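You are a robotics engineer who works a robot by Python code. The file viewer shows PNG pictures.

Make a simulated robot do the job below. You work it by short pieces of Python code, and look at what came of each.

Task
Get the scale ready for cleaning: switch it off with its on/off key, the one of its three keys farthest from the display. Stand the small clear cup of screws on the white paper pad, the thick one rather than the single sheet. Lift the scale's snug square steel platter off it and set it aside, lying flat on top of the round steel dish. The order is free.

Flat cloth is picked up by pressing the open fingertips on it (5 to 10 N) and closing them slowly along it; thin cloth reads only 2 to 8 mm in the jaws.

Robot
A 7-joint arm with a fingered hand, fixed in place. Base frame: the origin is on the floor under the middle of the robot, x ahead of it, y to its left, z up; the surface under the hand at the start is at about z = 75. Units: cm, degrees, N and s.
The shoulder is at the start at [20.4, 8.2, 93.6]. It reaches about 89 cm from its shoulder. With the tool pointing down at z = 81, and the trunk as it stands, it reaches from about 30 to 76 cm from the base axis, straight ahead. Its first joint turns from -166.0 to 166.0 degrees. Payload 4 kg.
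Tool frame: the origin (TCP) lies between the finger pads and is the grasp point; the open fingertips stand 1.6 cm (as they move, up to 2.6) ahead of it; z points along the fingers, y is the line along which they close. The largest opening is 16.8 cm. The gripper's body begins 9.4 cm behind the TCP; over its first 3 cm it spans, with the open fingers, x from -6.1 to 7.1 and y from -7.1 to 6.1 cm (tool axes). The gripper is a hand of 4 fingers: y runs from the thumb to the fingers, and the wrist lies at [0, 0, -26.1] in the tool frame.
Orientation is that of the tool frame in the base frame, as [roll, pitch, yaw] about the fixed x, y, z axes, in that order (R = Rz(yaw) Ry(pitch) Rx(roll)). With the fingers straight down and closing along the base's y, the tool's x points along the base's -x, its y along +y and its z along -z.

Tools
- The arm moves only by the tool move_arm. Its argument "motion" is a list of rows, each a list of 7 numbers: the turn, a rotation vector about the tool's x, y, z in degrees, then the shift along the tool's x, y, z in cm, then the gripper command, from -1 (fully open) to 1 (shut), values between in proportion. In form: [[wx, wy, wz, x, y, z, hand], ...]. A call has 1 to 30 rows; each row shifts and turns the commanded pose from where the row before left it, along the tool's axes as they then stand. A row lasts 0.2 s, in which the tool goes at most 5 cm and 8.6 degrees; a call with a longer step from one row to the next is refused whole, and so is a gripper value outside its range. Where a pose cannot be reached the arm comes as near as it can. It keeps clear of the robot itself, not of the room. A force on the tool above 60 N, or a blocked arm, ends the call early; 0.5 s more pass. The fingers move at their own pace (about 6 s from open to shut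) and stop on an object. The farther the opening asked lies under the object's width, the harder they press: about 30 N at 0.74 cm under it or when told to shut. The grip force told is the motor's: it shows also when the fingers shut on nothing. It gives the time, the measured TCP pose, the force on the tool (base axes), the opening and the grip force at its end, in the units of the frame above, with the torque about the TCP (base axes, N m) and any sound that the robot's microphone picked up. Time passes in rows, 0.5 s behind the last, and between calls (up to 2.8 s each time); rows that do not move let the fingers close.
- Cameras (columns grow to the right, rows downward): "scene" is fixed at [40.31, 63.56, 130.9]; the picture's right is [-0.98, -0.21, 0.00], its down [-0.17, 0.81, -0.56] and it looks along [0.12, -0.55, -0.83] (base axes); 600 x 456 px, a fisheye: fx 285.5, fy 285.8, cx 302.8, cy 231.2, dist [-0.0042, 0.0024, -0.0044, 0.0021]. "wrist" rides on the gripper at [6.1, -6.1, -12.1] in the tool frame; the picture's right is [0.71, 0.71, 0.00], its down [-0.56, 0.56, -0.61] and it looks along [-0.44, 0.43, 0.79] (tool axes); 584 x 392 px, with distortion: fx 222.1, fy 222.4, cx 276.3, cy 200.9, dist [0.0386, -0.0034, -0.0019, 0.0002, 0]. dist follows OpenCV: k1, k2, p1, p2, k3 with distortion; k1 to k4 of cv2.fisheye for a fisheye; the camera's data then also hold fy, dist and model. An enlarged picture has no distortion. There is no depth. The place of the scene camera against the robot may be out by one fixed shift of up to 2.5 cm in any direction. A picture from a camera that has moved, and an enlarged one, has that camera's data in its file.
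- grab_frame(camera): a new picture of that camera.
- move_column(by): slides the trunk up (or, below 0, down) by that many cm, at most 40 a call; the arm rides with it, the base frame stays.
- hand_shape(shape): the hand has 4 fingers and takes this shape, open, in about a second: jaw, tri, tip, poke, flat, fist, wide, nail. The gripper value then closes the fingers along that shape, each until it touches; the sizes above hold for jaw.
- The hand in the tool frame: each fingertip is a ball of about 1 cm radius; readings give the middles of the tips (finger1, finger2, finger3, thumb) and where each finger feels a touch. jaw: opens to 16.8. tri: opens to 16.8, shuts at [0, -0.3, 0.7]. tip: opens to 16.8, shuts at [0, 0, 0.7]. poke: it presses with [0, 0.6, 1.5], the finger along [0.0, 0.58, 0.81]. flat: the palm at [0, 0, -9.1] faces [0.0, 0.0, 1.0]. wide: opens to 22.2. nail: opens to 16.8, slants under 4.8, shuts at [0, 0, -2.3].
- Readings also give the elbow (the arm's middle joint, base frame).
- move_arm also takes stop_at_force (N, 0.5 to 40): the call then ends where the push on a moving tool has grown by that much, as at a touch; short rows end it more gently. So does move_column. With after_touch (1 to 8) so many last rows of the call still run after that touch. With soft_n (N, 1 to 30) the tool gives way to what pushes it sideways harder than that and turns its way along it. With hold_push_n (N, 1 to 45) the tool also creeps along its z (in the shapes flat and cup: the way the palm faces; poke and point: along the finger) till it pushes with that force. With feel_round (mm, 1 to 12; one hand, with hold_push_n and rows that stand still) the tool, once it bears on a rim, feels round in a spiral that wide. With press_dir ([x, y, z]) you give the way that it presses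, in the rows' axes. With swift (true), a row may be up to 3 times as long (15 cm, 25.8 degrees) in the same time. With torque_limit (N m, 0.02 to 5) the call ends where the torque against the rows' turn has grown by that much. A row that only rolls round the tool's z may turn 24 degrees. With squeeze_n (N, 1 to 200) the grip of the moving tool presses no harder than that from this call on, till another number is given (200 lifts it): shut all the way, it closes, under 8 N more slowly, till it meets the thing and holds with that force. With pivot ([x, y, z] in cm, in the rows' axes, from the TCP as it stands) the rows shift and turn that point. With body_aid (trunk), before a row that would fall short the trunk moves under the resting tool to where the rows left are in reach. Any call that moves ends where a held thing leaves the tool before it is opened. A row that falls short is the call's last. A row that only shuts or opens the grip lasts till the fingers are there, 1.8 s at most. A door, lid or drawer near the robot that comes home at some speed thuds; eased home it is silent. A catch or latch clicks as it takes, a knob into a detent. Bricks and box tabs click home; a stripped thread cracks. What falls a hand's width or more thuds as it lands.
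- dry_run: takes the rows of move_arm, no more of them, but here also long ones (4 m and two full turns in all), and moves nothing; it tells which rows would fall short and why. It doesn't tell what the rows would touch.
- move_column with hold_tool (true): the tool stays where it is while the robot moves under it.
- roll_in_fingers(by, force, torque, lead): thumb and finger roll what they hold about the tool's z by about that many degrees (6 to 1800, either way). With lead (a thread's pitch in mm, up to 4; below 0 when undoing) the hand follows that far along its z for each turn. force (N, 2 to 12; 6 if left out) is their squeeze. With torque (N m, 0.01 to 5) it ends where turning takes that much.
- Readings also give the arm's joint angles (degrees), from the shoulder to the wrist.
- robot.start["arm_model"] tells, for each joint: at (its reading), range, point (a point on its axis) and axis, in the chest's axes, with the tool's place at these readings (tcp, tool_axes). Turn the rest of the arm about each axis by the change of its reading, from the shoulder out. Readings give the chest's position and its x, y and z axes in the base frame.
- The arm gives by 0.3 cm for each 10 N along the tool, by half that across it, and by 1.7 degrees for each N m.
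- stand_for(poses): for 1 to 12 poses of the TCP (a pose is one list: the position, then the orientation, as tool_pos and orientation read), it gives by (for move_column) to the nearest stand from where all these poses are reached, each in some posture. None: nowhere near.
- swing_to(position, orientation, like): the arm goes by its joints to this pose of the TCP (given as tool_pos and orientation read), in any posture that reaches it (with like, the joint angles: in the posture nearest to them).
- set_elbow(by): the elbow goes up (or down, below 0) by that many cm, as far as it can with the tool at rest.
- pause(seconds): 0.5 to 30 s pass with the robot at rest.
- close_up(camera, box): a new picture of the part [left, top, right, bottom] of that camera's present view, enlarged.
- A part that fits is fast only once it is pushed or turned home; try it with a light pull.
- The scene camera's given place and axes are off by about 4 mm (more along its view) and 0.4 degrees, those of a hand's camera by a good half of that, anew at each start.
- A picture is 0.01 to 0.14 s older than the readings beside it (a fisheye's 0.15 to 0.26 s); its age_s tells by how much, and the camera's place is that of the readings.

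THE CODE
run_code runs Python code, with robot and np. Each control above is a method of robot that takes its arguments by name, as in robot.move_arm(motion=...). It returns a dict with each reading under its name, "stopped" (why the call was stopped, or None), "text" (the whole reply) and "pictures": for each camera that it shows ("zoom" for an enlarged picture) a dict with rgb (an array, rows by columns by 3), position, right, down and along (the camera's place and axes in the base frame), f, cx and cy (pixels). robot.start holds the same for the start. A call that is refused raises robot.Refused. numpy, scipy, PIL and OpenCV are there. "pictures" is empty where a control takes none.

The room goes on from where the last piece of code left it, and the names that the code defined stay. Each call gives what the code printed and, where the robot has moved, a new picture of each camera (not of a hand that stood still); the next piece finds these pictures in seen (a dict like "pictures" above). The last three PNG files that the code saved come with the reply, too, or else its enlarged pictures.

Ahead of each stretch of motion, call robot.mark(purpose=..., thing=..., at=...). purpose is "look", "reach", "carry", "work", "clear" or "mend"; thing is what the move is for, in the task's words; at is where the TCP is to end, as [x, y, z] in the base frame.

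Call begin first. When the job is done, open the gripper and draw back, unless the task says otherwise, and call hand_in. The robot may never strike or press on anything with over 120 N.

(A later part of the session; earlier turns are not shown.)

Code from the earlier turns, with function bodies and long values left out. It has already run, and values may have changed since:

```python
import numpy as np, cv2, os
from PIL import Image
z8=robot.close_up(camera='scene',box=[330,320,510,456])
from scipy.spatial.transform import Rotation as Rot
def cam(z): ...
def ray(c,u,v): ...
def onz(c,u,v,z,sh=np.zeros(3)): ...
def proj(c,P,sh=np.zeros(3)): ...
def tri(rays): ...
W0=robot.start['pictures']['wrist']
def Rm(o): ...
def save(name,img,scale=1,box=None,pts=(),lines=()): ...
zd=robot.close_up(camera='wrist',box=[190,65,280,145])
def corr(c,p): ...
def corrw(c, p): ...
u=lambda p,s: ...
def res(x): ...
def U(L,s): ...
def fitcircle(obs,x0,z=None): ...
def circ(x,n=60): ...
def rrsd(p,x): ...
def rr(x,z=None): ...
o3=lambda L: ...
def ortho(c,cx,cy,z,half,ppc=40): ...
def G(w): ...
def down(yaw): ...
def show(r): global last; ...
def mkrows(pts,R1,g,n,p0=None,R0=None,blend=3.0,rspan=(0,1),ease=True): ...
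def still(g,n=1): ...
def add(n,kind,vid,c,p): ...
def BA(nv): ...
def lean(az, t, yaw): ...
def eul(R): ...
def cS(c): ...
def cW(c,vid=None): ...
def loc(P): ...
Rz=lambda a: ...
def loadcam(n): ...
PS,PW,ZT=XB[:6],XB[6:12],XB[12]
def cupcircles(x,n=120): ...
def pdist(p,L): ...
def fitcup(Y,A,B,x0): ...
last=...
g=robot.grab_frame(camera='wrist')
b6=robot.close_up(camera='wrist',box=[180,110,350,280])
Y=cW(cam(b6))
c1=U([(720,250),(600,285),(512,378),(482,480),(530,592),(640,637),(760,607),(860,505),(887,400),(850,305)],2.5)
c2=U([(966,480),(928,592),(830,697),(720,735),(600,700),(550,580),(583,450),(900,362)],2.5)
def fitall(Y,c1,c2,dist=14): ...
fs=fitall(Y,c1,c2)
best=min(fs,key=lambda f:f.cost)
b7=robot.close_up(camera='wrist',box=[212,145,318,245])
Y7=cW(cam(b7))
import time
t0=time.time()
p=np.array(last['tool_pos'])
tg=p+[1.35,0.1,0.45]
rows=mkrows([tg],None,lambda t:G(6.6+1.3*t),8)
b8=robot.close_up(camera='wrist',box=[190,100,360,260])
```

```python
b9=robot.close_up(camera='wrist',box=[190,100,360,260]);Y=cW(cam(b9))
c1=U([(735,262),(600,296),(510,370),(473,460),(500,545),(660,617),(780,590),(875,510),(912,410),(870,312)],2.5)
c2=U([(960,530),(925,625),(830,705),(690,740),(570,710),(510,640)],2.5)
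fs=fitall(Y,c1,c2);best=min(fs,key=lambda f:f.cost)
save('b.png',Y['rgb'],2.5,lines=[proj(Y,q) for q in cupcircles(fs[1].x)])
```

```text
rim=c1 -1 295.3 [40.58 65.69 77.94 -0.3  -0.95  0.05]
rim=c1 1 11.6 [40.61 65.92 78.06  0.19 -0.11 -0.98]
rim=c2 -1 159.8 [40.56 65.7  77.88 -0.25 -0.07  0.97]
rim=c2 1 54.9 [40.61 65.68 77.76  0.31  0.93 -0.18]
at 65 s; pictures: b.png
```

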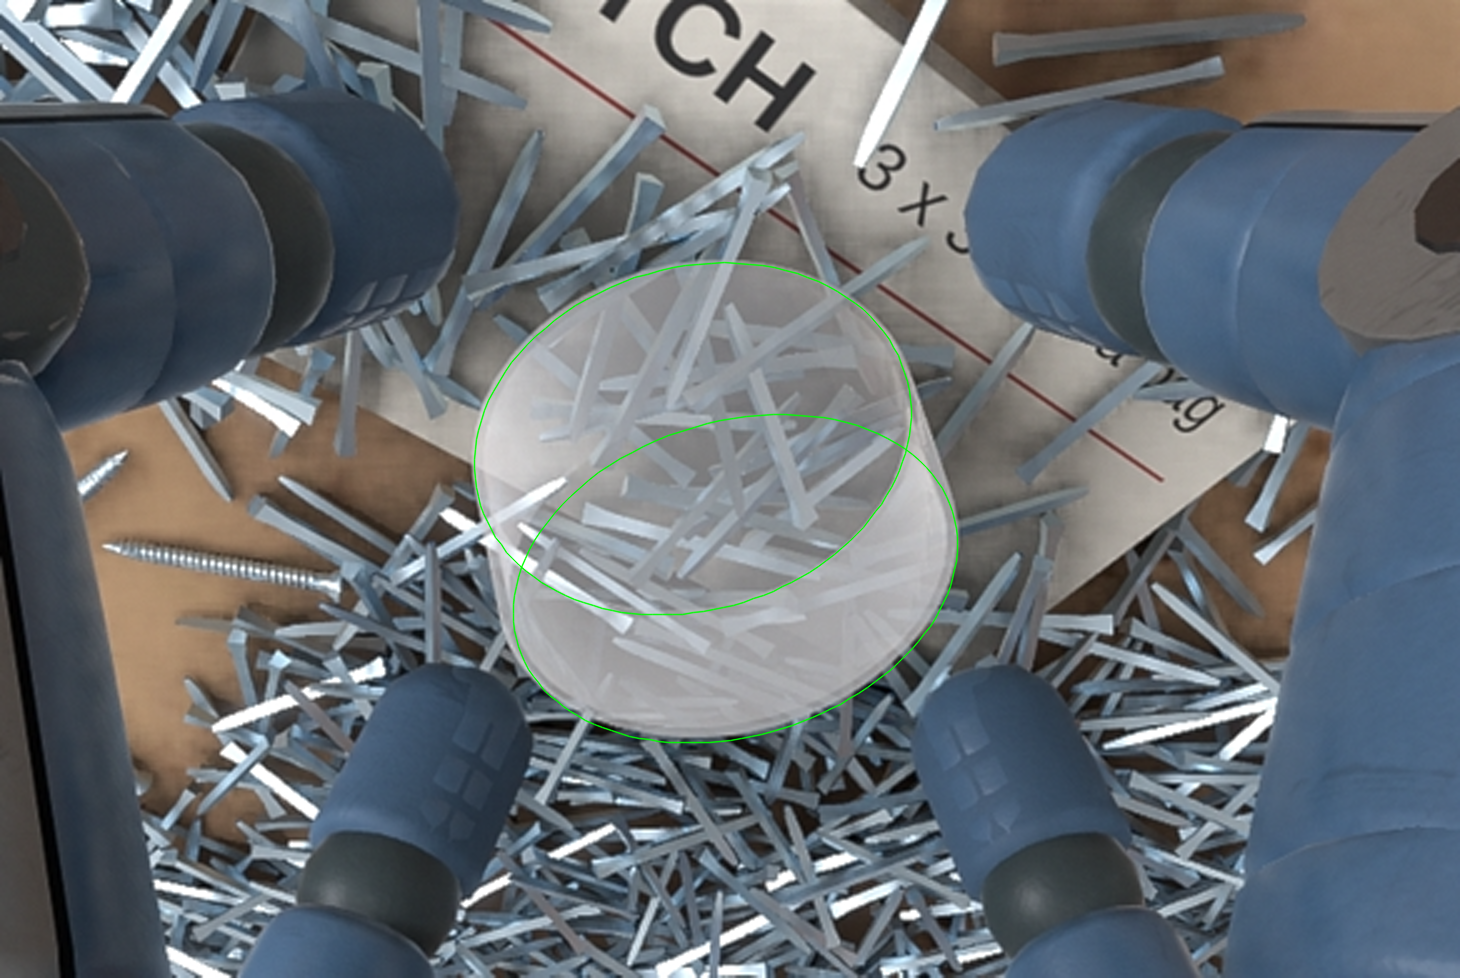

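```python
im,T=ortho(cW(W0,0),28,52,74.85,34,15);Image.fromarray(im).save('a.png')
save('b.png',W0['rgb'],3,[0,0,480,130])
for P in ([40,38],[36,42],[30,47],[12,67],[56,21]):
    out=[]
    for t in (50,60,65,70):
        out.append([robot.stand_for(poses=[P+[76.6]+eul(lean(45,t,yw)),P+[90]+eul(lean(45,t,yw))])['by'] for yw in(45,225)])
    print(P,out)
```

```text
[40, 38] [[-20.0, -20.0], [-20.0, -20.0], [-30.0, -30.0], [-30.0, -30.0]]
[36, 42] [[-20.0, -20.0], [-20.0, -20.0], [-30.0, -30.0], [-30.0, -30.0]]
[30, 47] [[0.0, 0.0], [-10.0, -10.0], [-20.0, -20.0], [-20.0, -20.0]]
[12, 67] [[0.0, 0.0], [0.0, 0.0], [0.0, 0.0], [0.0, 0.0]]
[56, 21] [[0.0, 0.0], [0.0, 0.0], [0.0, 0.0], [0.0, 0.0]]
at 73 s; pictures: scene, wrist, a.png, b.png
```

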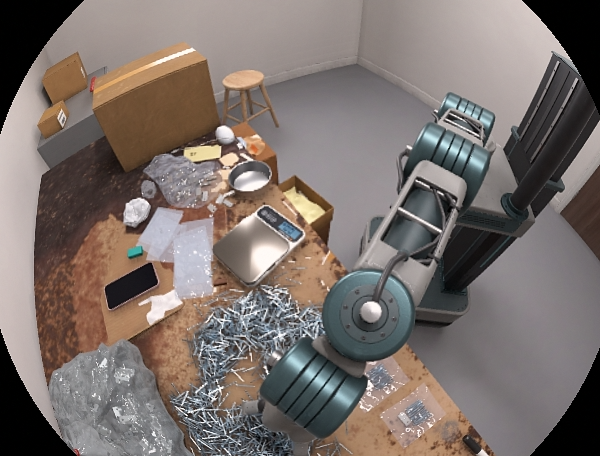

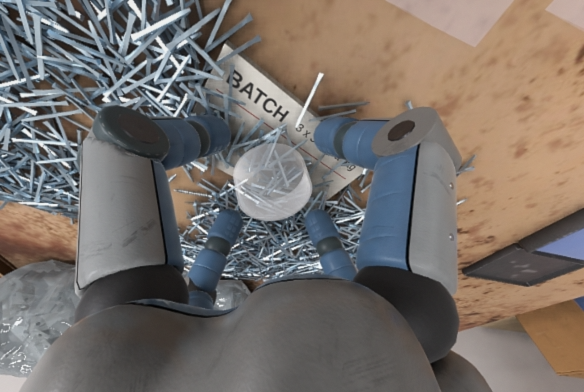

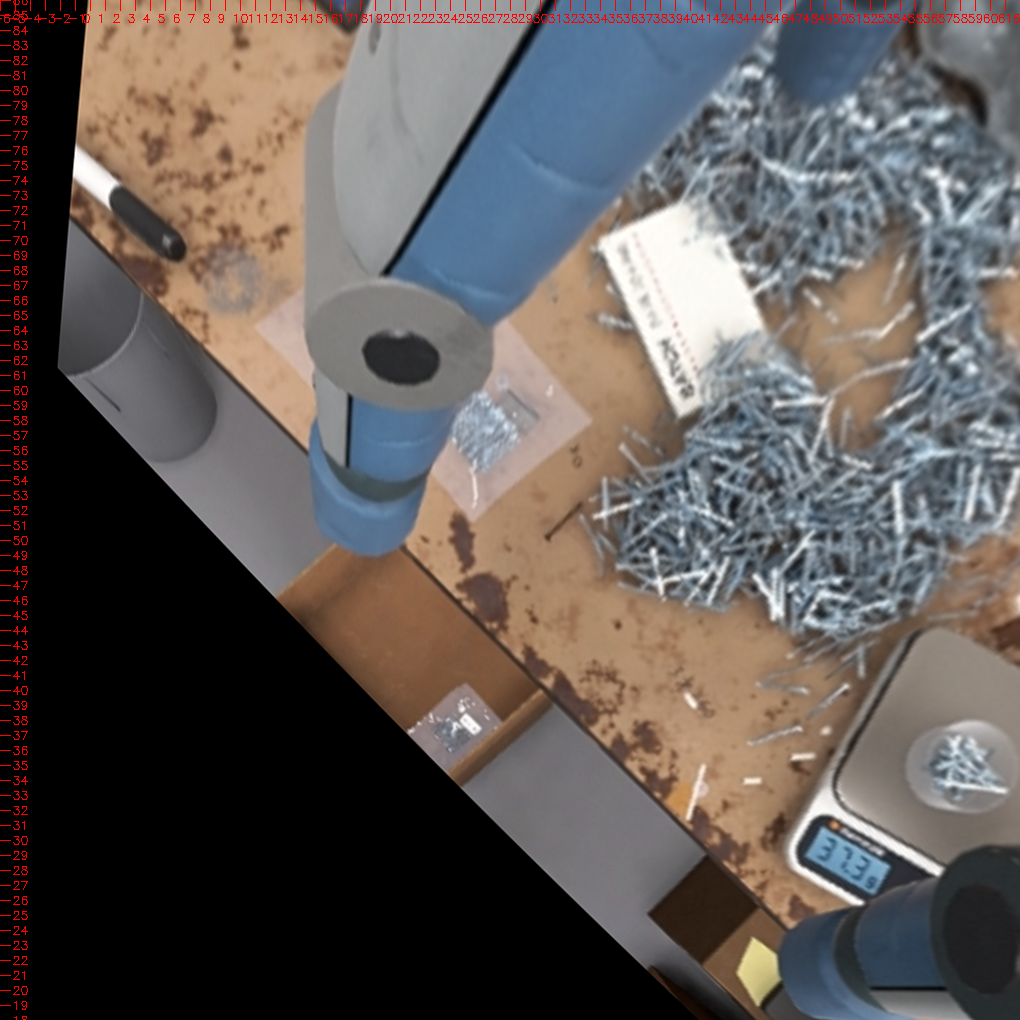

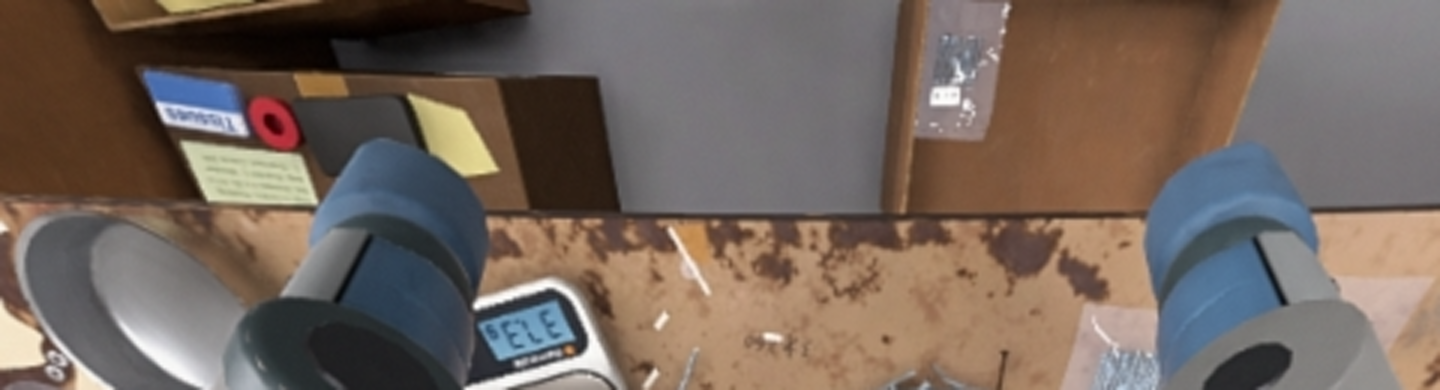

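```python
def longrows(poses,g=0,p0=None,R0=None):
    p=np.array(last['tool_pos'] if p0 is None else p0,float);R=Rm(last['orientation']) if R0 is None else R0;rows=[]
    for q,Rn in poses:
        q=np.array(q,float);rows.append([float(v) for v in np.r_[np.degrees(Rot.from_matrix(R.T@Rn).as_rotvec()),R.T@(q-p),g]]);p,R=q,Rn
    return rows
e1=onz(cW(cam(zd),0),*u((100,80),2),ZT);e2=onz(cS(cam(z8)),540,578,ZT);e3=onz(cS(cam(z8)),200,140,ZT);print(e1,e2,e3,e1[:2].sum(),e2[:2].sum(),e3[:2].sum())
for P,az in (([30,47.5],45),([30,47.5],60),([11.5,67.5],45),([11.5,67.5],65),([40,38],45)):
  for t in (62,75):
    seq=[([40,65,88],lean(61,8,16)),(P+[88],down(az)),(P+[77],down(az)),(P+[85],down(az)),(P+[83],lean(az,t/2,az)),(P+[82],lean(az,t,az)),(P+[76.4],lean(az,t,az)),(P+[90],lean(az,t,az)),(P+[90],lean(az,t,az-90)),(P+[90],lean(az,t,az-180)),(P+[77],lean(az,t,az-180))]
    print(P,az,t,robot.dry_run(motion=longrows(seq))['text'].split('\n')[0][:400])
```

```text
[43.91 26.82 74.83] [-3.14 75.54 74.83] [17.24 53.42 74.83] 70.7374616244243 72.39606570747993 70.66400735979515
[30, 47.5] 45 62 every row is in reach
[30, 47.5] 45 75 every row is in reach
[30, 47.5] 60 62 every row is in reach
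[30, 47.5] 60 75 would fall short: row 7, 11 (row 7: the arm would meet the robot's body; short by 3.6 cm and 0.0 degrees; another posture of the arm reaches the last pose; with body_aid the robot looks for a place from which the rows are in reach)
[11.5, 67.5] 45 62 every row is in reach
[11.5, 67.5] 45 75 every row is in reach
[11.5, 67.5] 65 62 every row is in reach
[11.5, 67.5] 65 75 every row is in reach
[40, 38] 45 62 every row is in reach
[40, 38] 45 75 would fall short: row 7, 11 (row 7: the arm would meet the robot's body; short by 4.6 cm and 0.0 degrees; another posture of the arm reaches the last pose; with body_aid the robot looks for a place from which the rows are in reach)
at 78 s; pictures: scene, wrist
```

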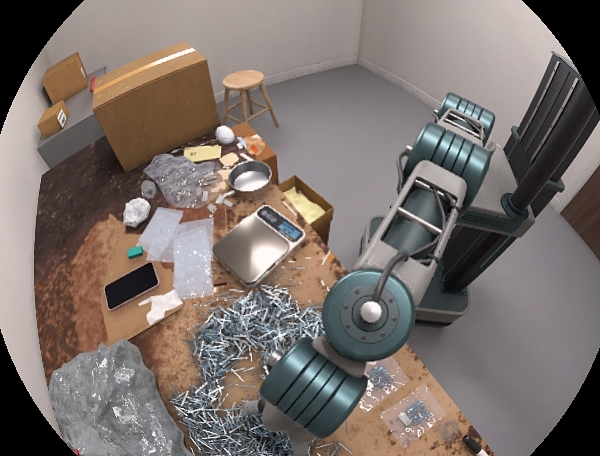

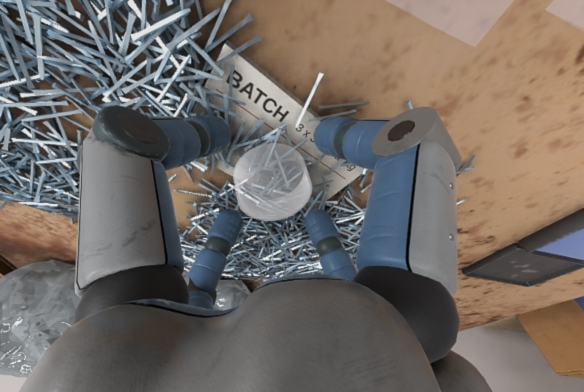

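```python
robot.mark(purpose='mend',thing='small clear cup of screws',at=[29.8,48.0,81.0])
r=show(robot.move_arm(motion=still(1,2),squeeze_n=4))
assert 4.2<r['gripper_width']<5.6
p=np.array(last['tool_pos'])
rows=mkrows([p+[0,0,7],[29.8,48,86],[29.8,48,81]],lean(45,0,30),1,16,blend=4,rspan=(.25,.95))
r=show(robot.move_arm(motion=rows))
b9=robot.close_up(camera='wrist',box=[190,100,360,260]);save('a.png',cam(b9)['rgb'],2.5)
b10=robot.close_up(camera='scene',box=[245,360,345,456]);save('b.png',cam(b10)['rgb'],2)
b11=robot.close_up(camera='scene',box=[300,260,420,380]);save('c.png',cam(b11)['rgb'],1.5)
```

```text
clock: 80.3
tool_pos: [40.37, 65.88, 78.94]
orientation: [174.6, 5.9, -164.0]
ft_force: [-0.7, -0.6, -0.1]
mean force: [0.06, 0.0, 0.34]
wrist_torque: [-0.02, -0.01, 0.0]
gripper_width: 4.77
finger_force: 4.3
shape: jaw
fingertips: [[3.25, -0.04, 0.6], [-0.03, 3.47, 0.72], [-3.41, 0.01, 0.68], [0.0, -3.32, 0.69]]
touch: [[2.64, 0.08, 0.74], [-0.12, 2.66, 0.57], [-2.6, -0.02, 0.77], [-0.07, -2.62, 0.89]]
joint angles: [-52.1, -14.1, 68.1, 35.5, 2.8, 68.5, -42.7]
elbow: [26.6, 36.38, 108.06]
joints allow a turn about the tool's z of: [220.0, -130.0]
trunk travel left (down, up): [-49.9, 9.1]
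chest position: [0.02, 0.02, 101.56]
chest axes: [[1.0, 0.0, 0.0], [0.0, 1.0, -0.0002], [0.0, 0.0002, 1.0]]
clock: 84.2
tool_pos: [29.92, 47.91, 81.04]
orientation: [-180.0, -0.4, -150.1]
ft_force: [-0.7, -0.1, -0.6]
wrist_torque: [-0.02, 0.0, 0.02]
gripper_width: 4.77
finger_force: 4.4
shape: jaw
fingertips: [[3.25, -0.04, 0.6], [-0.03, 3.47, 0.72], [-3.41, 0.01, 0.68], [0.0, -3.32, 0.69]]
touch: [[2.64, 0.13, 0.63], [0.02, 2.74, 0.54], [-2.59, 0.02, 0.83], [0.06, -2.55, 0.87]]
joint angles: [-30.5, -45.5, 30.1, 99.0, -0.6, 51.2, -43.4]
elbow: [23.93, 24.08, 122.59]
joints allow a turn about the tool's z of: [230.0, -130.0]
trunk travel left (down, up): [-49.9, 9.1]
chest position: [0.03, 0.02, 101.56]
chest axes: [[1.0, 0.0, -0.0001], [0.0, 1.0, -0.0003], [0.0001, 0.0003, 1.0]]
at 86 s; pictures: scene, wrist, a.png, b.png, c.png
```

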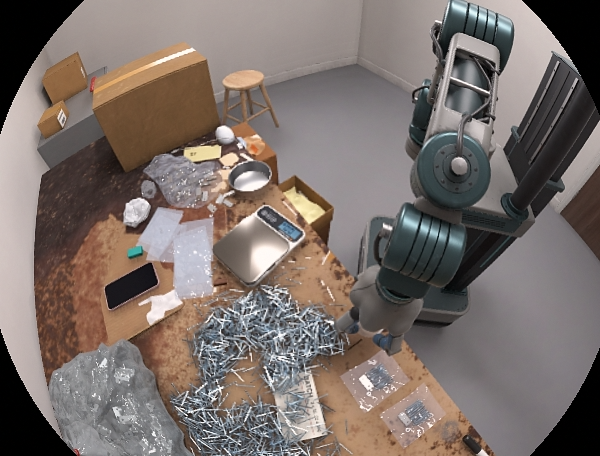

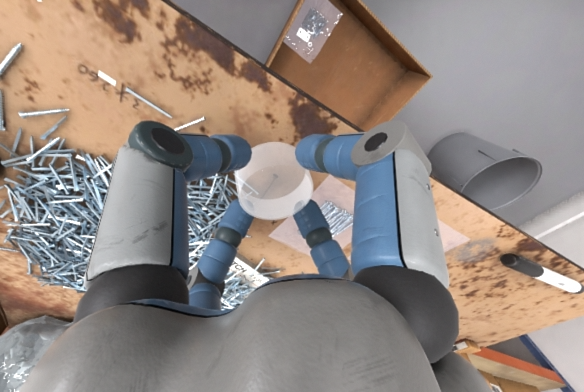

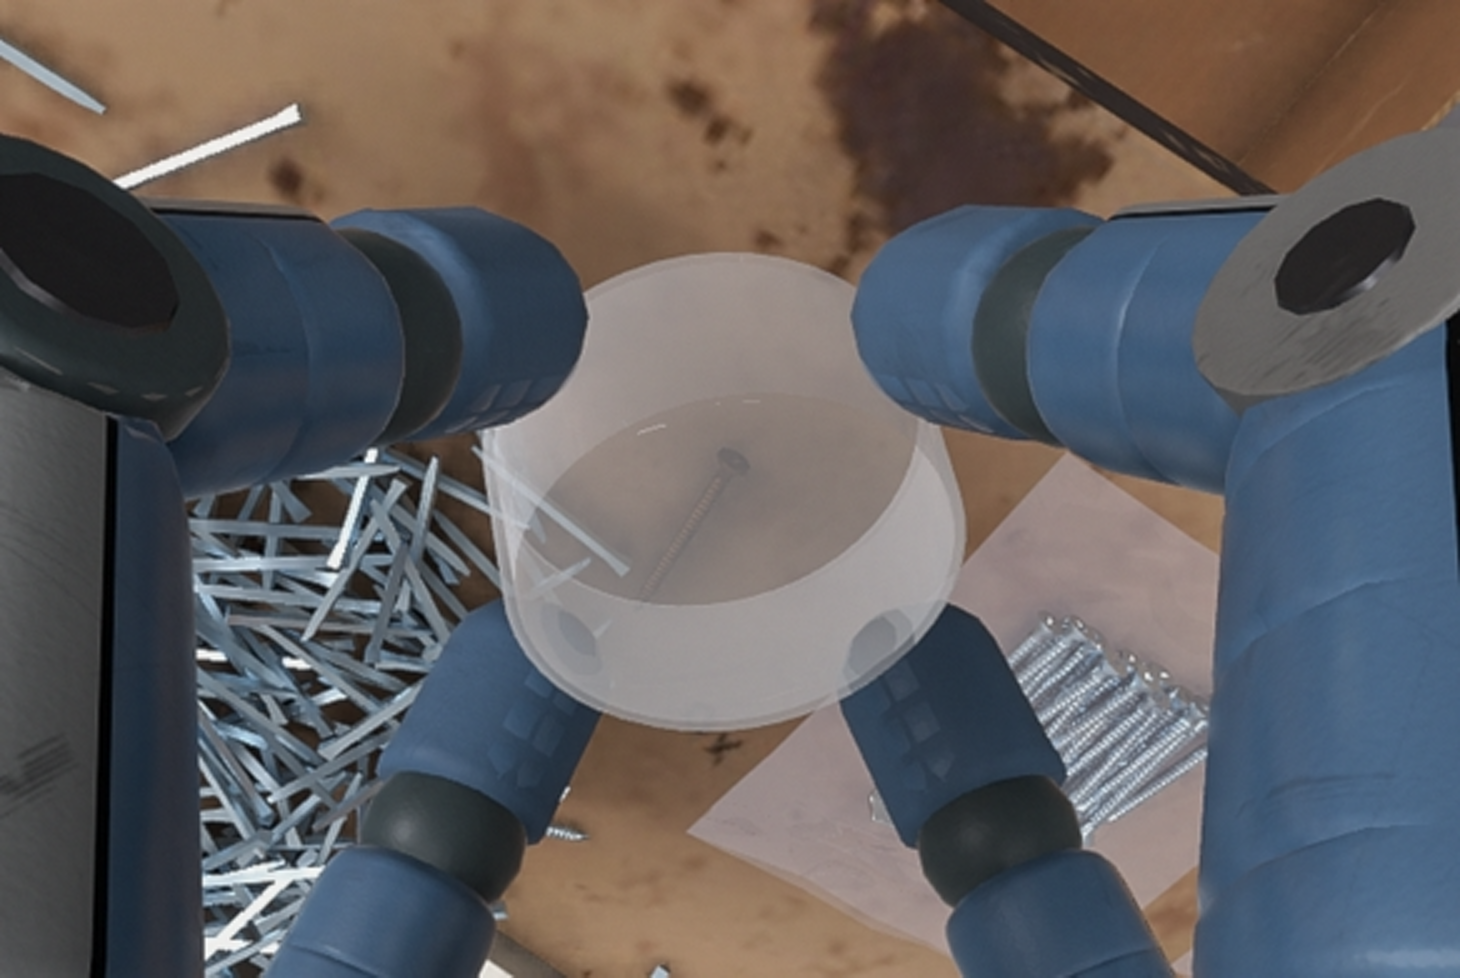

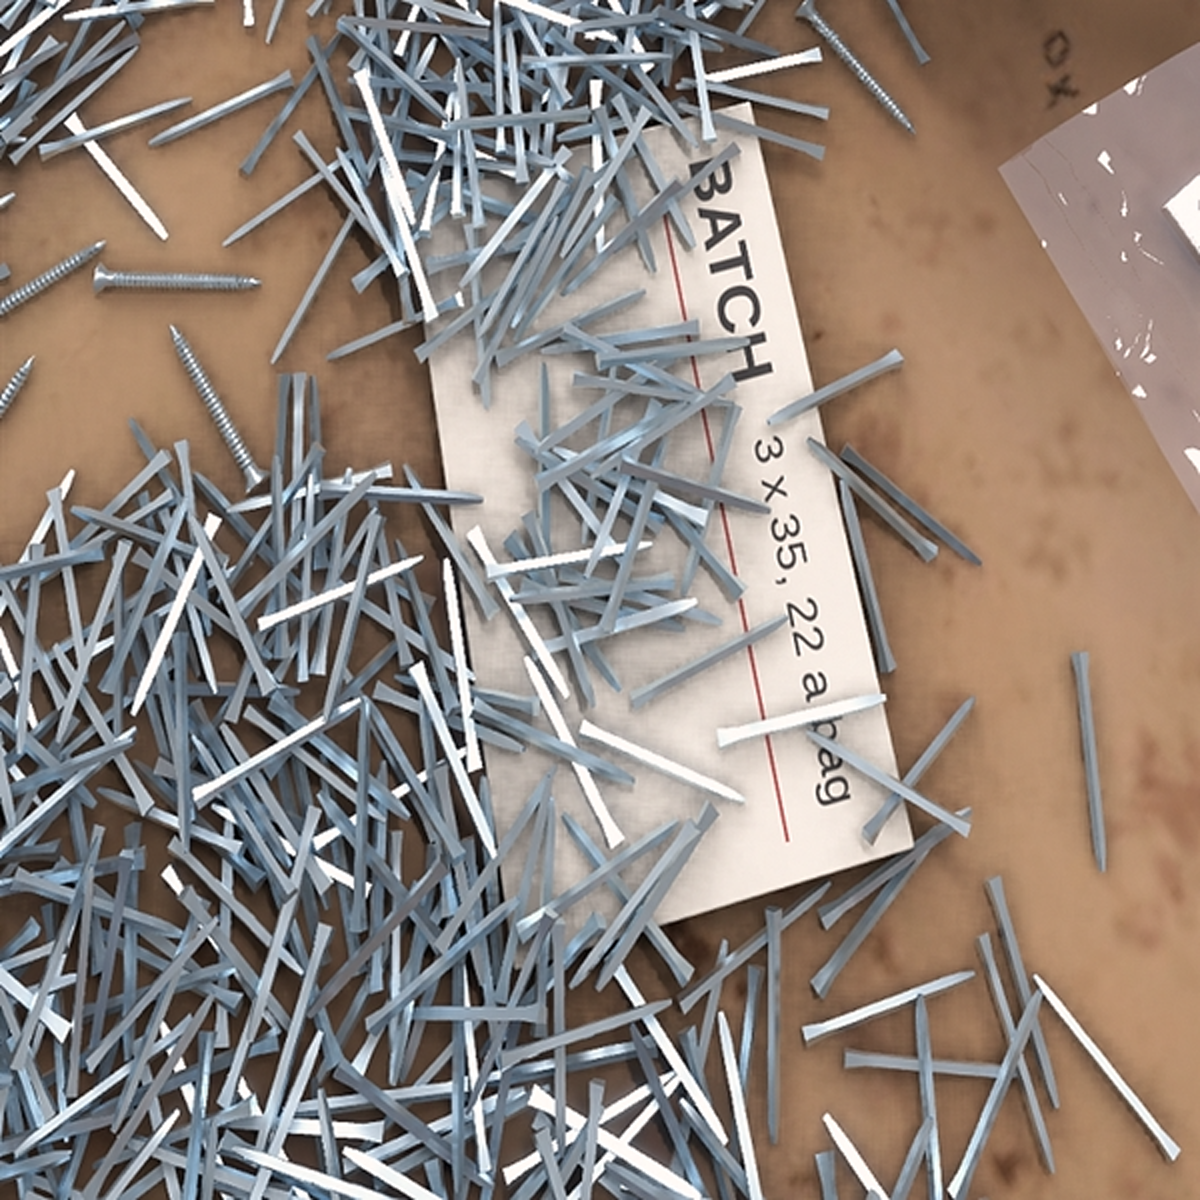

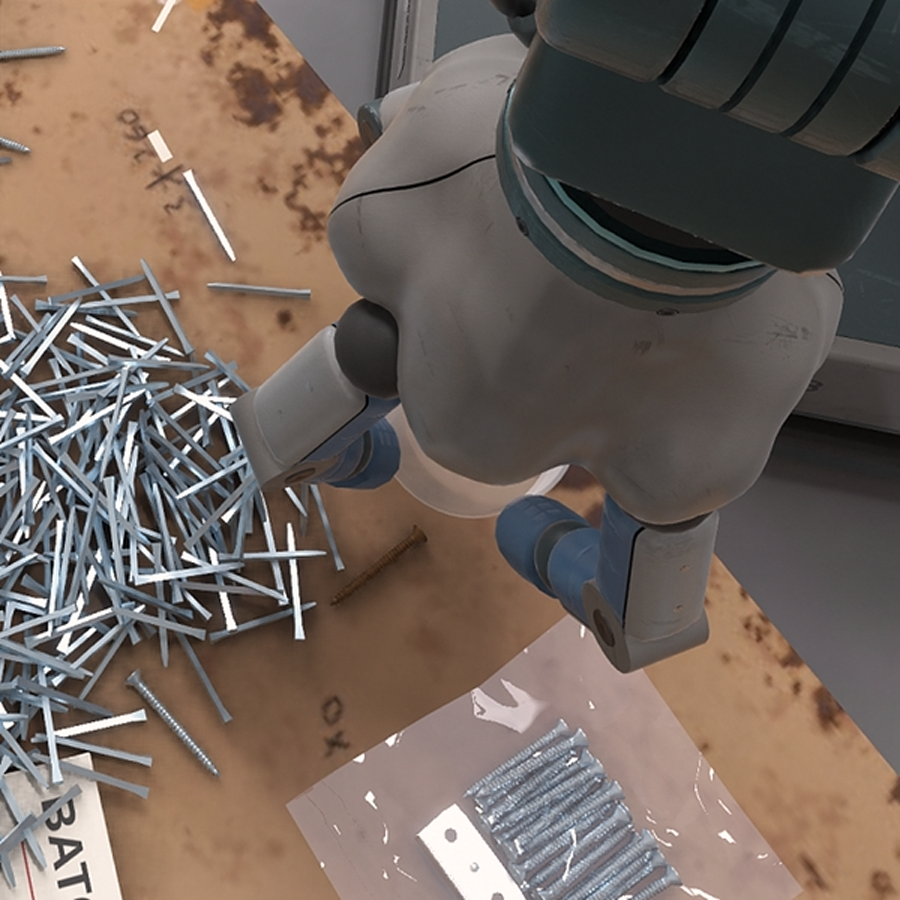

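```python
PILE0=cS(cam(b10))
Y=cW(cam(b9))
c1=U([(735,252),(620,277),(830,272),(483,450),(515,540),(660,605),(800,575),(880,515),(920,435)],2.5)
c2=U([(966,530),(935,620),(830,705),(700,730),(580,703),(512,620),(770,392),(620,425)],2.5)
fs=fitall(Y,c1,c2);x=fs[1].x
def align(a,b):
    a=a/np.linalg.norm(a);b=np.array(b,float);v=np.cross(a,b);return Rot.from_rotvec(v/np.linalg.norm(v)*np.arctan2(np.linalg.norm(v),a@b)).as_matrix()
A=align(x[3:],[0,0,-1]);Rn=A@Rm(last['orientation']);tg=np.array([30.4,47.1,ZT+1.2])-A@(x[:3]-np.array(last['tool_pos']))
print(tg,eul(Rn),tg+np.array(last['fingertips'])@Rn.T)
print('rusty',onz(cS(cam(b11)),*u((420,535),1.5),ZT+.2))
```

```text
rim=c1 -1 377.8 [29.89 47.55 80.1  -0.1  -0.97  0.23]
rim=c1 1 15.2 [29.96 47.96 80.04  0.12 -0.15 -0.98]
rim=c2 -1 250.7 [29.93 47.91 80.08 -0.13  0.18  0.98]
rim=c2 1 48.2 [29.94 47.67 79.9   0.1   0.95 -0.3 ]
[30.49 46.9  77.01] [168.87457753322894, -2.2489100003290887, -149.84200233815156] [[27.62 45.32 76.54]
 [28.73 49.98 76.97]
 [33.34 48.72 76.21]
 [32.01 44.17 75.69]]
rusty [30.44 50.19 75.03]
at 86 s; pictures: none, as the robot has not moved
```

```python
A=Rot.from_rotvec(Rot.from_matrix(A).as_rotvec()*.5).as_matrix();Rn=A@Rm(last['orientation'])
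tg=np.array([30.4,47.1,ZT+1.2+.25])-A@(x[:3]-np.array(last['tool_pos']))
rows=mkrows([tg+[0,0,.4]],Rn,1,6)+mkrows([tg-[0,0,.2]],Rn,1,4,p0=tg+[0,0,.4],R0=Rn,ease=False)
robot.mark(purpose='mend',thing='small clear cup of screws',at=[float(v) for v in tg]);print(tg)
r=show(robot.move_arm(motion=rows,stop_at_force=1.5))
p=np.array(last['tool_pos'])
r=show(robot.move_arm(motion=still(G(7),1)))
tg=np.array([27.5,44.2,86])
robot.mark(purpose='mend',thing='small clear cup of screws',at=[float(v) for v in tg])
r=show(robot.move_arm(motion=mkrows([p+[0,0,5],tg],lean(45,20,45),G(10),10,rspan=(.3,1))))
r=show(robot.hand_shape(shape='tip'))
b11=robot.close_up(camera='scene',box=[300,260,420,380]);save('c.png',cam(b11)['rgb'],1.5)
```

```text
[30.42 46.97 77.28]
clock: 89.6
tool_pos: [30.22, 47.02, 77.32]
orientation: [174.6, -1.0, -150.1]
ft_force: [0.4, -0.4, 0.5]
wrist_torque: [0.02, 0.01, -0.02]
gripper_width: 4.81
finger_force: 4.6
shape: jaw
fingertips: [[3.25, -0.04, 0.6], [0.02, 3.43, 0.72], [-3.41, 0.01, 0.68], [0.0, -3.32, 0.69]]
touch: [[2.67, 0.1, 0.61], [0.04, 2.68, 0.57], [-2.62, 0.06, 0.68], [-0.01, -2.56, 0.76]]
joint angles: [-26.3, -46.1, 32.8, 104.3, -6.2, 39.9, -43.5]
elbow: [25.9, 23.75, 121.57]
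joints allow a turn about the tool's z of: [230.0, -130.0]
trunk travel left (down, up): [-49.9, 9.1]
chest position: [0.02, 0.01, 101.56]
chest axes: [[1.0, 0.0, 0.0], [0.0, 1.0, -0.0002], [0.0, 0.0002, 1.0]]
stopped in row 10: the force on the tool changed by as much as was asked; the commanded pose now lies on the row's line, as far along as the tool got
clock: 90.9
tool_pos: [30.21, 47.03, 77.34]
orientation: [174.7, -1.0, -150.0]
ft_force: [-0.8, 0.1, 0.6]
mean force: [0.04, -0.24, 0.59]
wrist_torque: [-0.04, -0.04, 0.02]
gripper_width: 7.02
finger_force: 0.1
shape: jaw
fingertips: [[4.38, -0.01, 0.68], [-0.06, 4.48, 0.65], [-4.58, -0.09, 0.7], [-0.02, -4.48, 0.73]]
touch: [-, -, -, [-0.66, -4.68, 1.83]]
joint angles: [-26.3, -46.1, 32.7, 104.3, -6.1, 39.9, -43.5]
elbow: [25.9, 23.59, 121.55]
joints allow a turn about the tool's z of: [230.0, -130.0]
trunk travel left (down, up): [-49.9, 9.1]
chest position: [0.02, 0.01, 101.56]
chest axes: [[1.0, 0.0, 0.0], [0.0, 1.0, -0.0001], [0.0, 0.0001, 1.0]]
clock: 93.5
tool_pos: [27.71, 44.16, 85.89]
orientation: [179.7, 20.1, -135.0]
ft_force: [-0.5, 0.4, 0.5]
wrist_torque: [-0.03, -0.02, 0.02]
gripper_width: 9.98
finger_force: 0.0
shape: jaw
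fingertips: [[5.96, 0.04, 0.67], [0.0, 6.0, 0.66], [-6.02, 0.02, 0.73], [0.0, -5.84, 0.59]]
joint angles: [-26.6, -66.4, 7.6, 125.4, 17.2, 31.8, -53.1]
elbow: [20.49, 14.55, 126.91]
joints allow a turn about the tool's z of: [230.0, -120.0]
trunk travel left (down, up): [-49.9, 9.1]
chest position: [0.01, 0.02, 101.56]
chest axes: [[1.0, 0.0, 0.0002], [0.0, 1.0, -0.0004], [-0.0002, 0.0004, 1.0]]
clock: 94.6
tool_pos: [27.7, 44.17, 85.88]
orientation: [179.6, 19.9, -135.0]
ft_force: [-0.4, -0.9, 0.3]
wrist_torque: [-0.03, -0.03, -0.02]
gripper_width: 16.71
finger_force: 0.0
shape: tip
fingertips: [[12.12, 0.04, -1.05], [0.06, 9.29, 0.72], [-12.1, -0.03, -1.0], [-0.04, -9.33, 0.73]]
joint angles: [-26.6, -66.4, 7.7, 125.3, 17.2, 31.9, -53.1]
elbow: [20.37, 14.19, 127.13]
trunk travel left (down, up): [-49.9, 9.1]
chest position: [0.02, 0.01, 101.56]
chest axes: [[1.0, 0.0, 0.0], [0.0, 1.0, -0.0002], [0.0, 0.0002, 1.0]]
at 95 s; pictures: scene, wrist, c.png
```

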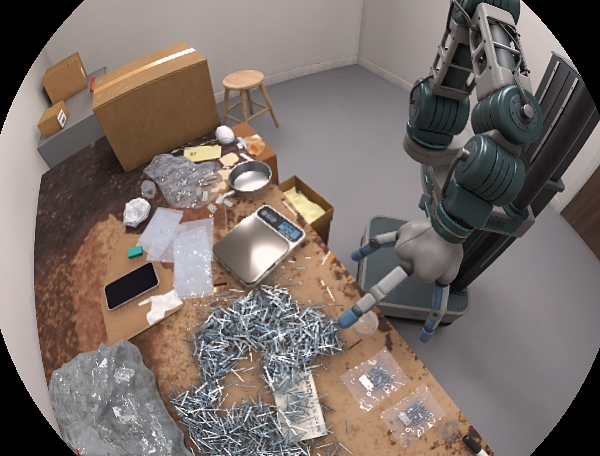

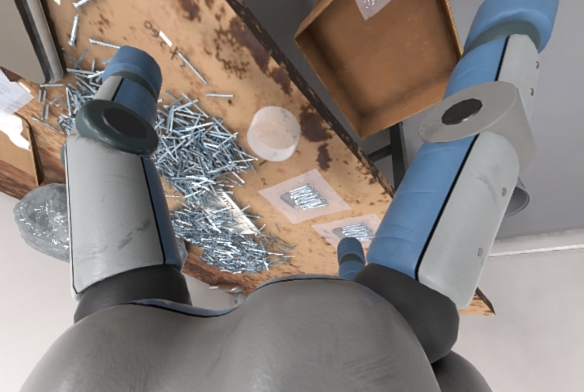

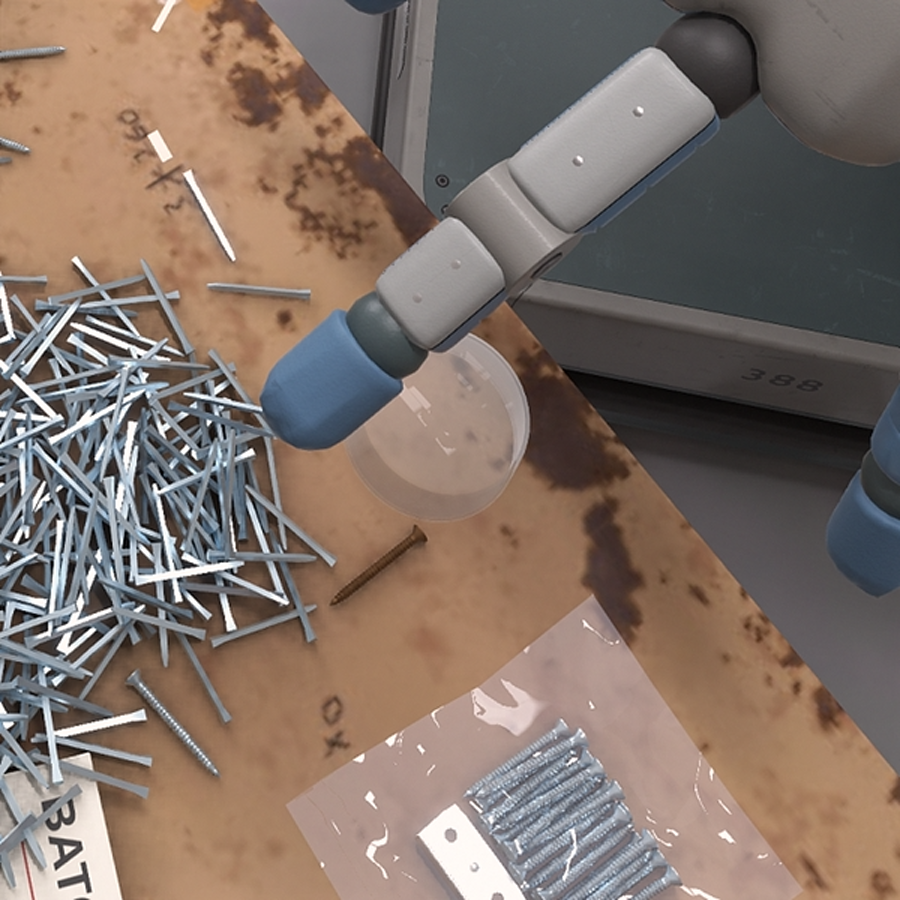

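```python
Y=cS(cam(b11))
ci,e=fitcircle([(Y,U([(350,450),(380,498),(440,521),(495,500),(525,455)],1.5))],[30,47,2.6],z=ZT);print(ci,e)
c2_,e=fitcircle([(Y,U([(363,430),(400,480),(450,490),(495,470),(530,410),(510,358),(475,335)],1.5))],[30,47,2.6],z=ZT+2.35);print(c2_,e)
Rf=lean(45,72,45);ax=np.array([ci[0],ci[1],ZT+1.45]);pf=ax-0.7*Rf[:,2]
pre=pf+[-1.5,-1.5,3.5]
rows=mkrows([pre],Rf,G(7.5),16)
seq=[(pf,Rf),(pf+[0,0,14],Rf),(pf+[0,0,14],lean(45,72,-45)),(pf+[0,0,14],lean(45,75,-135)),(pf+[0,0,.5],lean(45,75,-135))]
d=robot.dry_run(motion=rows+longrows(seq,p0=pre,R0=Rf));print(d['text'])
if d['text'].startswith('every'):
    robot.mark(purpose='mend',thing='small clear cup of screws',at=[float(v) for v in pre])
    show(robot.move_arm(motion=rows))
    b12=robot.close_up(camera='wrist',box=[200,90,370,250]);save('a.png',cam(b12)['rgb'],2,lines=[proj(cW(cam(b12)),q) for q in cupcircles(np.r_[ci[:2],ZT+1.2,0,0,-1])])
```

```text
[30.27 46.86  2.78] 0.07946471801928778
[30.51 46.86  2.53] 0.16273488793738933
every row is in reach
fingertips at the last pose, as now bent (base frame): [[31.1, 47.7, 89.3], [36.9, 40.1, 76.8], [26.6, 43.1, 65.4], [23.6, 53.4, 76.8]]
clock: 101.6
tool_pos: [28.33, 44.72, 79.87]
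orientation: [179.7, 71.8, -135.5]
ft_force: [0.6, 0.2, 0.4]
wrist_torque: [-0.03, 0.0, -0.01]
gripper_width: 7.33
finger_force: 0.0
shape: tip
fingertips: [[12.48, 0.02, -1.29], [0.05, 4.61, 0.74], [-12.45, -0.01, -1.17], [-0.08, -4.67, 0.77]]
joint angles: [-18.7, -114.9, 59.4, 131.5, 72.4, -4.6, 10.2]
elbow: [4.9, 23.14, 111.77]
joints allow a turn about the tool's z of: [180.0, -200.0]
trunk travel left (down, up): [-49.9, 9.1]
chest position: [0.02, 0.01, 101.58]
chest axes: [[1.0, 0.0, 0.0], [0.0, 1.0, -0.0002], [0.0, 0.0002, 1.0]]
at 102 s; pictures: scene, wrist, a.png
```

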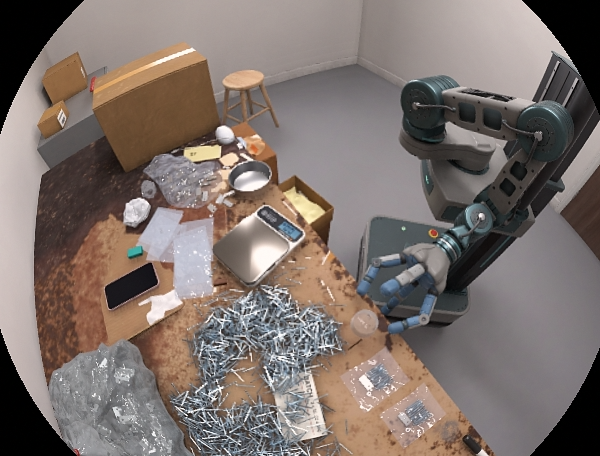

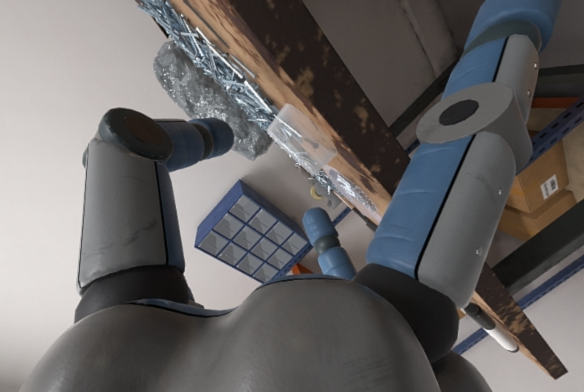

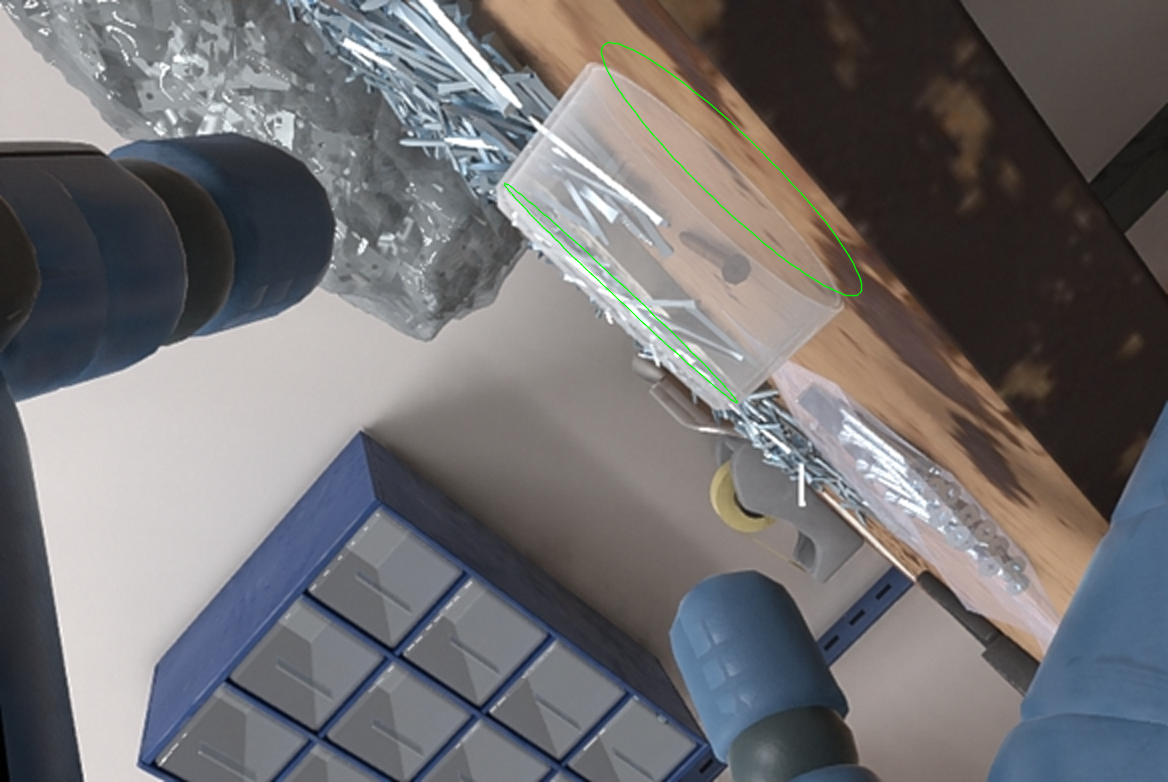

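```python
b13=robot.close_up(camera='wrist',box=[255,92,350,185]);Y=cW(cam(b13));save('a.png',Y['rgb'],2.5)
b14=robot.close_up(camera='scene',box=[335,290,400,355]);save('b.png',cam(b14)['rgb'],3,[120,130,460,470])
Y=cW(cam(b12));n=np.array([1,1,0])/2**.5
def onplane(c,p,P0,n):
    o,d=ray(c,*p);return o+d*((P0-o)@n)/(d@n)
v=np.array([30.35,46.9,76])-Y['position'];v[2]=0;v/=np.linalg.norm(v)
for q in [(598,62),(843,305),(497,190),(727,410)]: print(onplane(Y,u(q,2),np.array([30.35,46.9,76]),v))
print('edge',[onplane(Y,u(q,2),np.array([35.35,35.35,0]),n) for q in[(655,0),(900,290),(1105,515),(965,0),(1160,280)]],Y['position'])
```

```text
[32.65 45.84 74.97]
[27.89 48.03 75.04]
[32.56 45.88 77.36]
[28.07 47.95 77.41]
edge [array([29.57, 41.13, 75.1 ]), array([26.43, 44.27, 75.13]), array([23.  , 47.7 , 75.02]), array([27.79, 42.91, 72.68]), array([24.57, 46.13, 72.69])] [23.   30.93 77.95]
at 106 s; pictures: a.png, b.png
```

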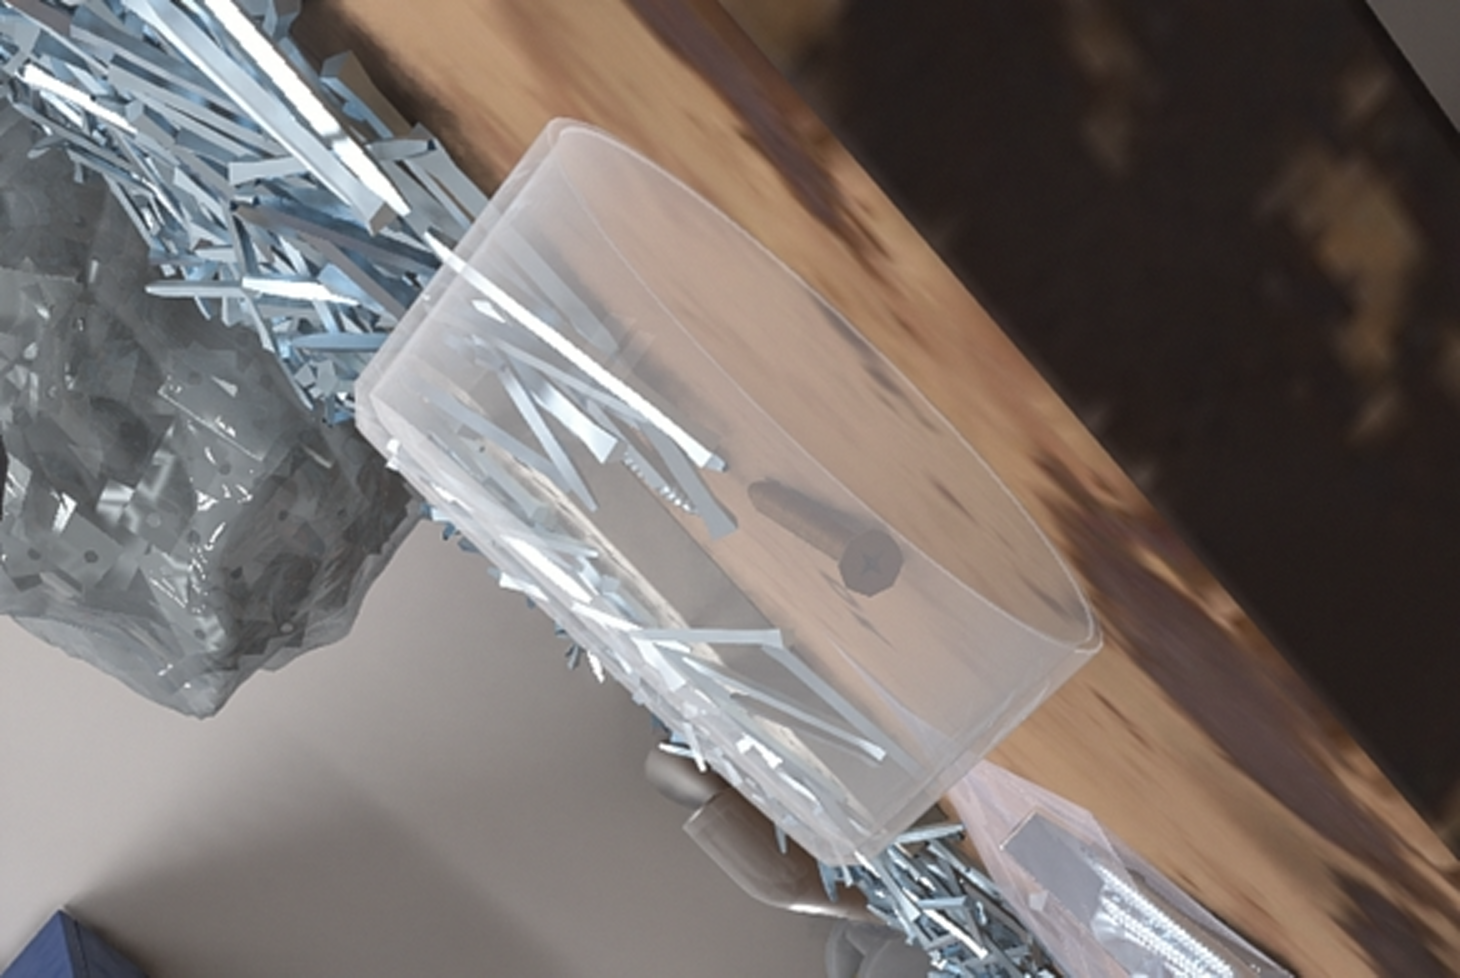

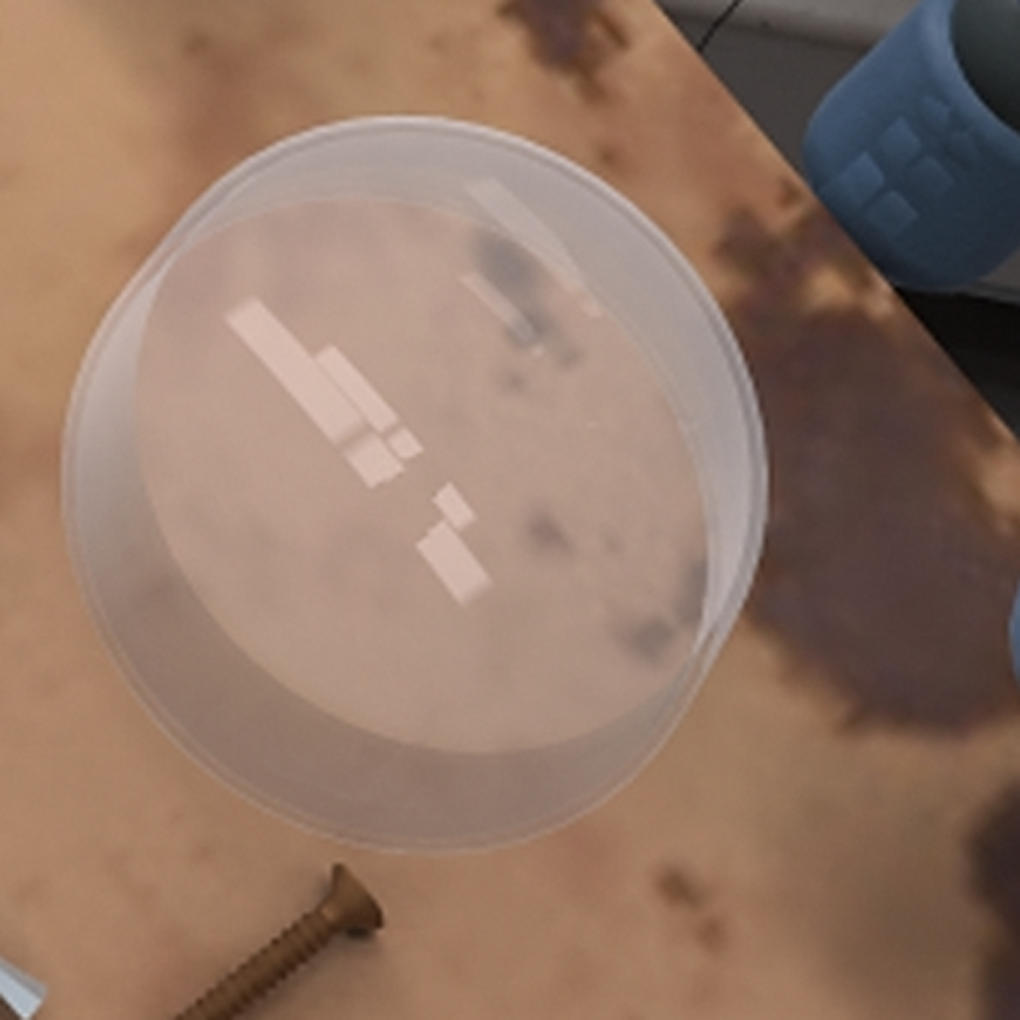

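```python
ax=np.array([30.36,46.93,76.33]);pf=ax-0.7*Rf[:,2]
robot.mark(purpose='mend',thing='small clear cup of screws',at=[float(v) for v in pf])
r=show(robot.move_arm(motion=mkrows([pf+[0,0,1.2],pf],Rf,G(7.3),8,blend=1),stop_at_force=4));print(pf)
b12=robot.close_up(camera='wrist',box=[200,90,370,250]);save('a.png',cam(b12)['rgb'],2)
b14=robot.close_up(camera='scene',box=[325,280,410,365]);save('b.png',cam(b14)['rgb'],1.5)
```

```text
clock: 108.6
tool_pos: [29.84, 46.47, 76.76]
orientation: [-179.7, 72.1, -134.8]
ft_force: [-0.5, -1.5, -0.2]
wrist_torque: [0.02, 0.0, -0.04]
gripper_width: 7.24
finger_force: 0.1
shape: tip
fingertips: [[12.48, 0.02, -1.29], [0.05, 4.61, 0.74], [-12.45, -0.01, -1.17], [-0.01, -4.56, 0.74]]
joint angles: [-19.4, -108.9, 67.5, 124.7, 73.7, -10.0, 9.7]
elbow: [5.86, 25.47, 108.41]
joints allow a turn about the tool's z of: [190.0, -210.0]
trunk travel left (down, up): [-49.9, 9.1]
chest position: [0.02, 0.01, 101.58]
chest axes: [[1.0, 0.0, 0.0], [0.0, 1.0, -0.0002], [0.0, 0.0002, 1.0]]
[29.89 46.46 76.55]
at 110 s; pictures: scene, wrist, a.png, b.png
```

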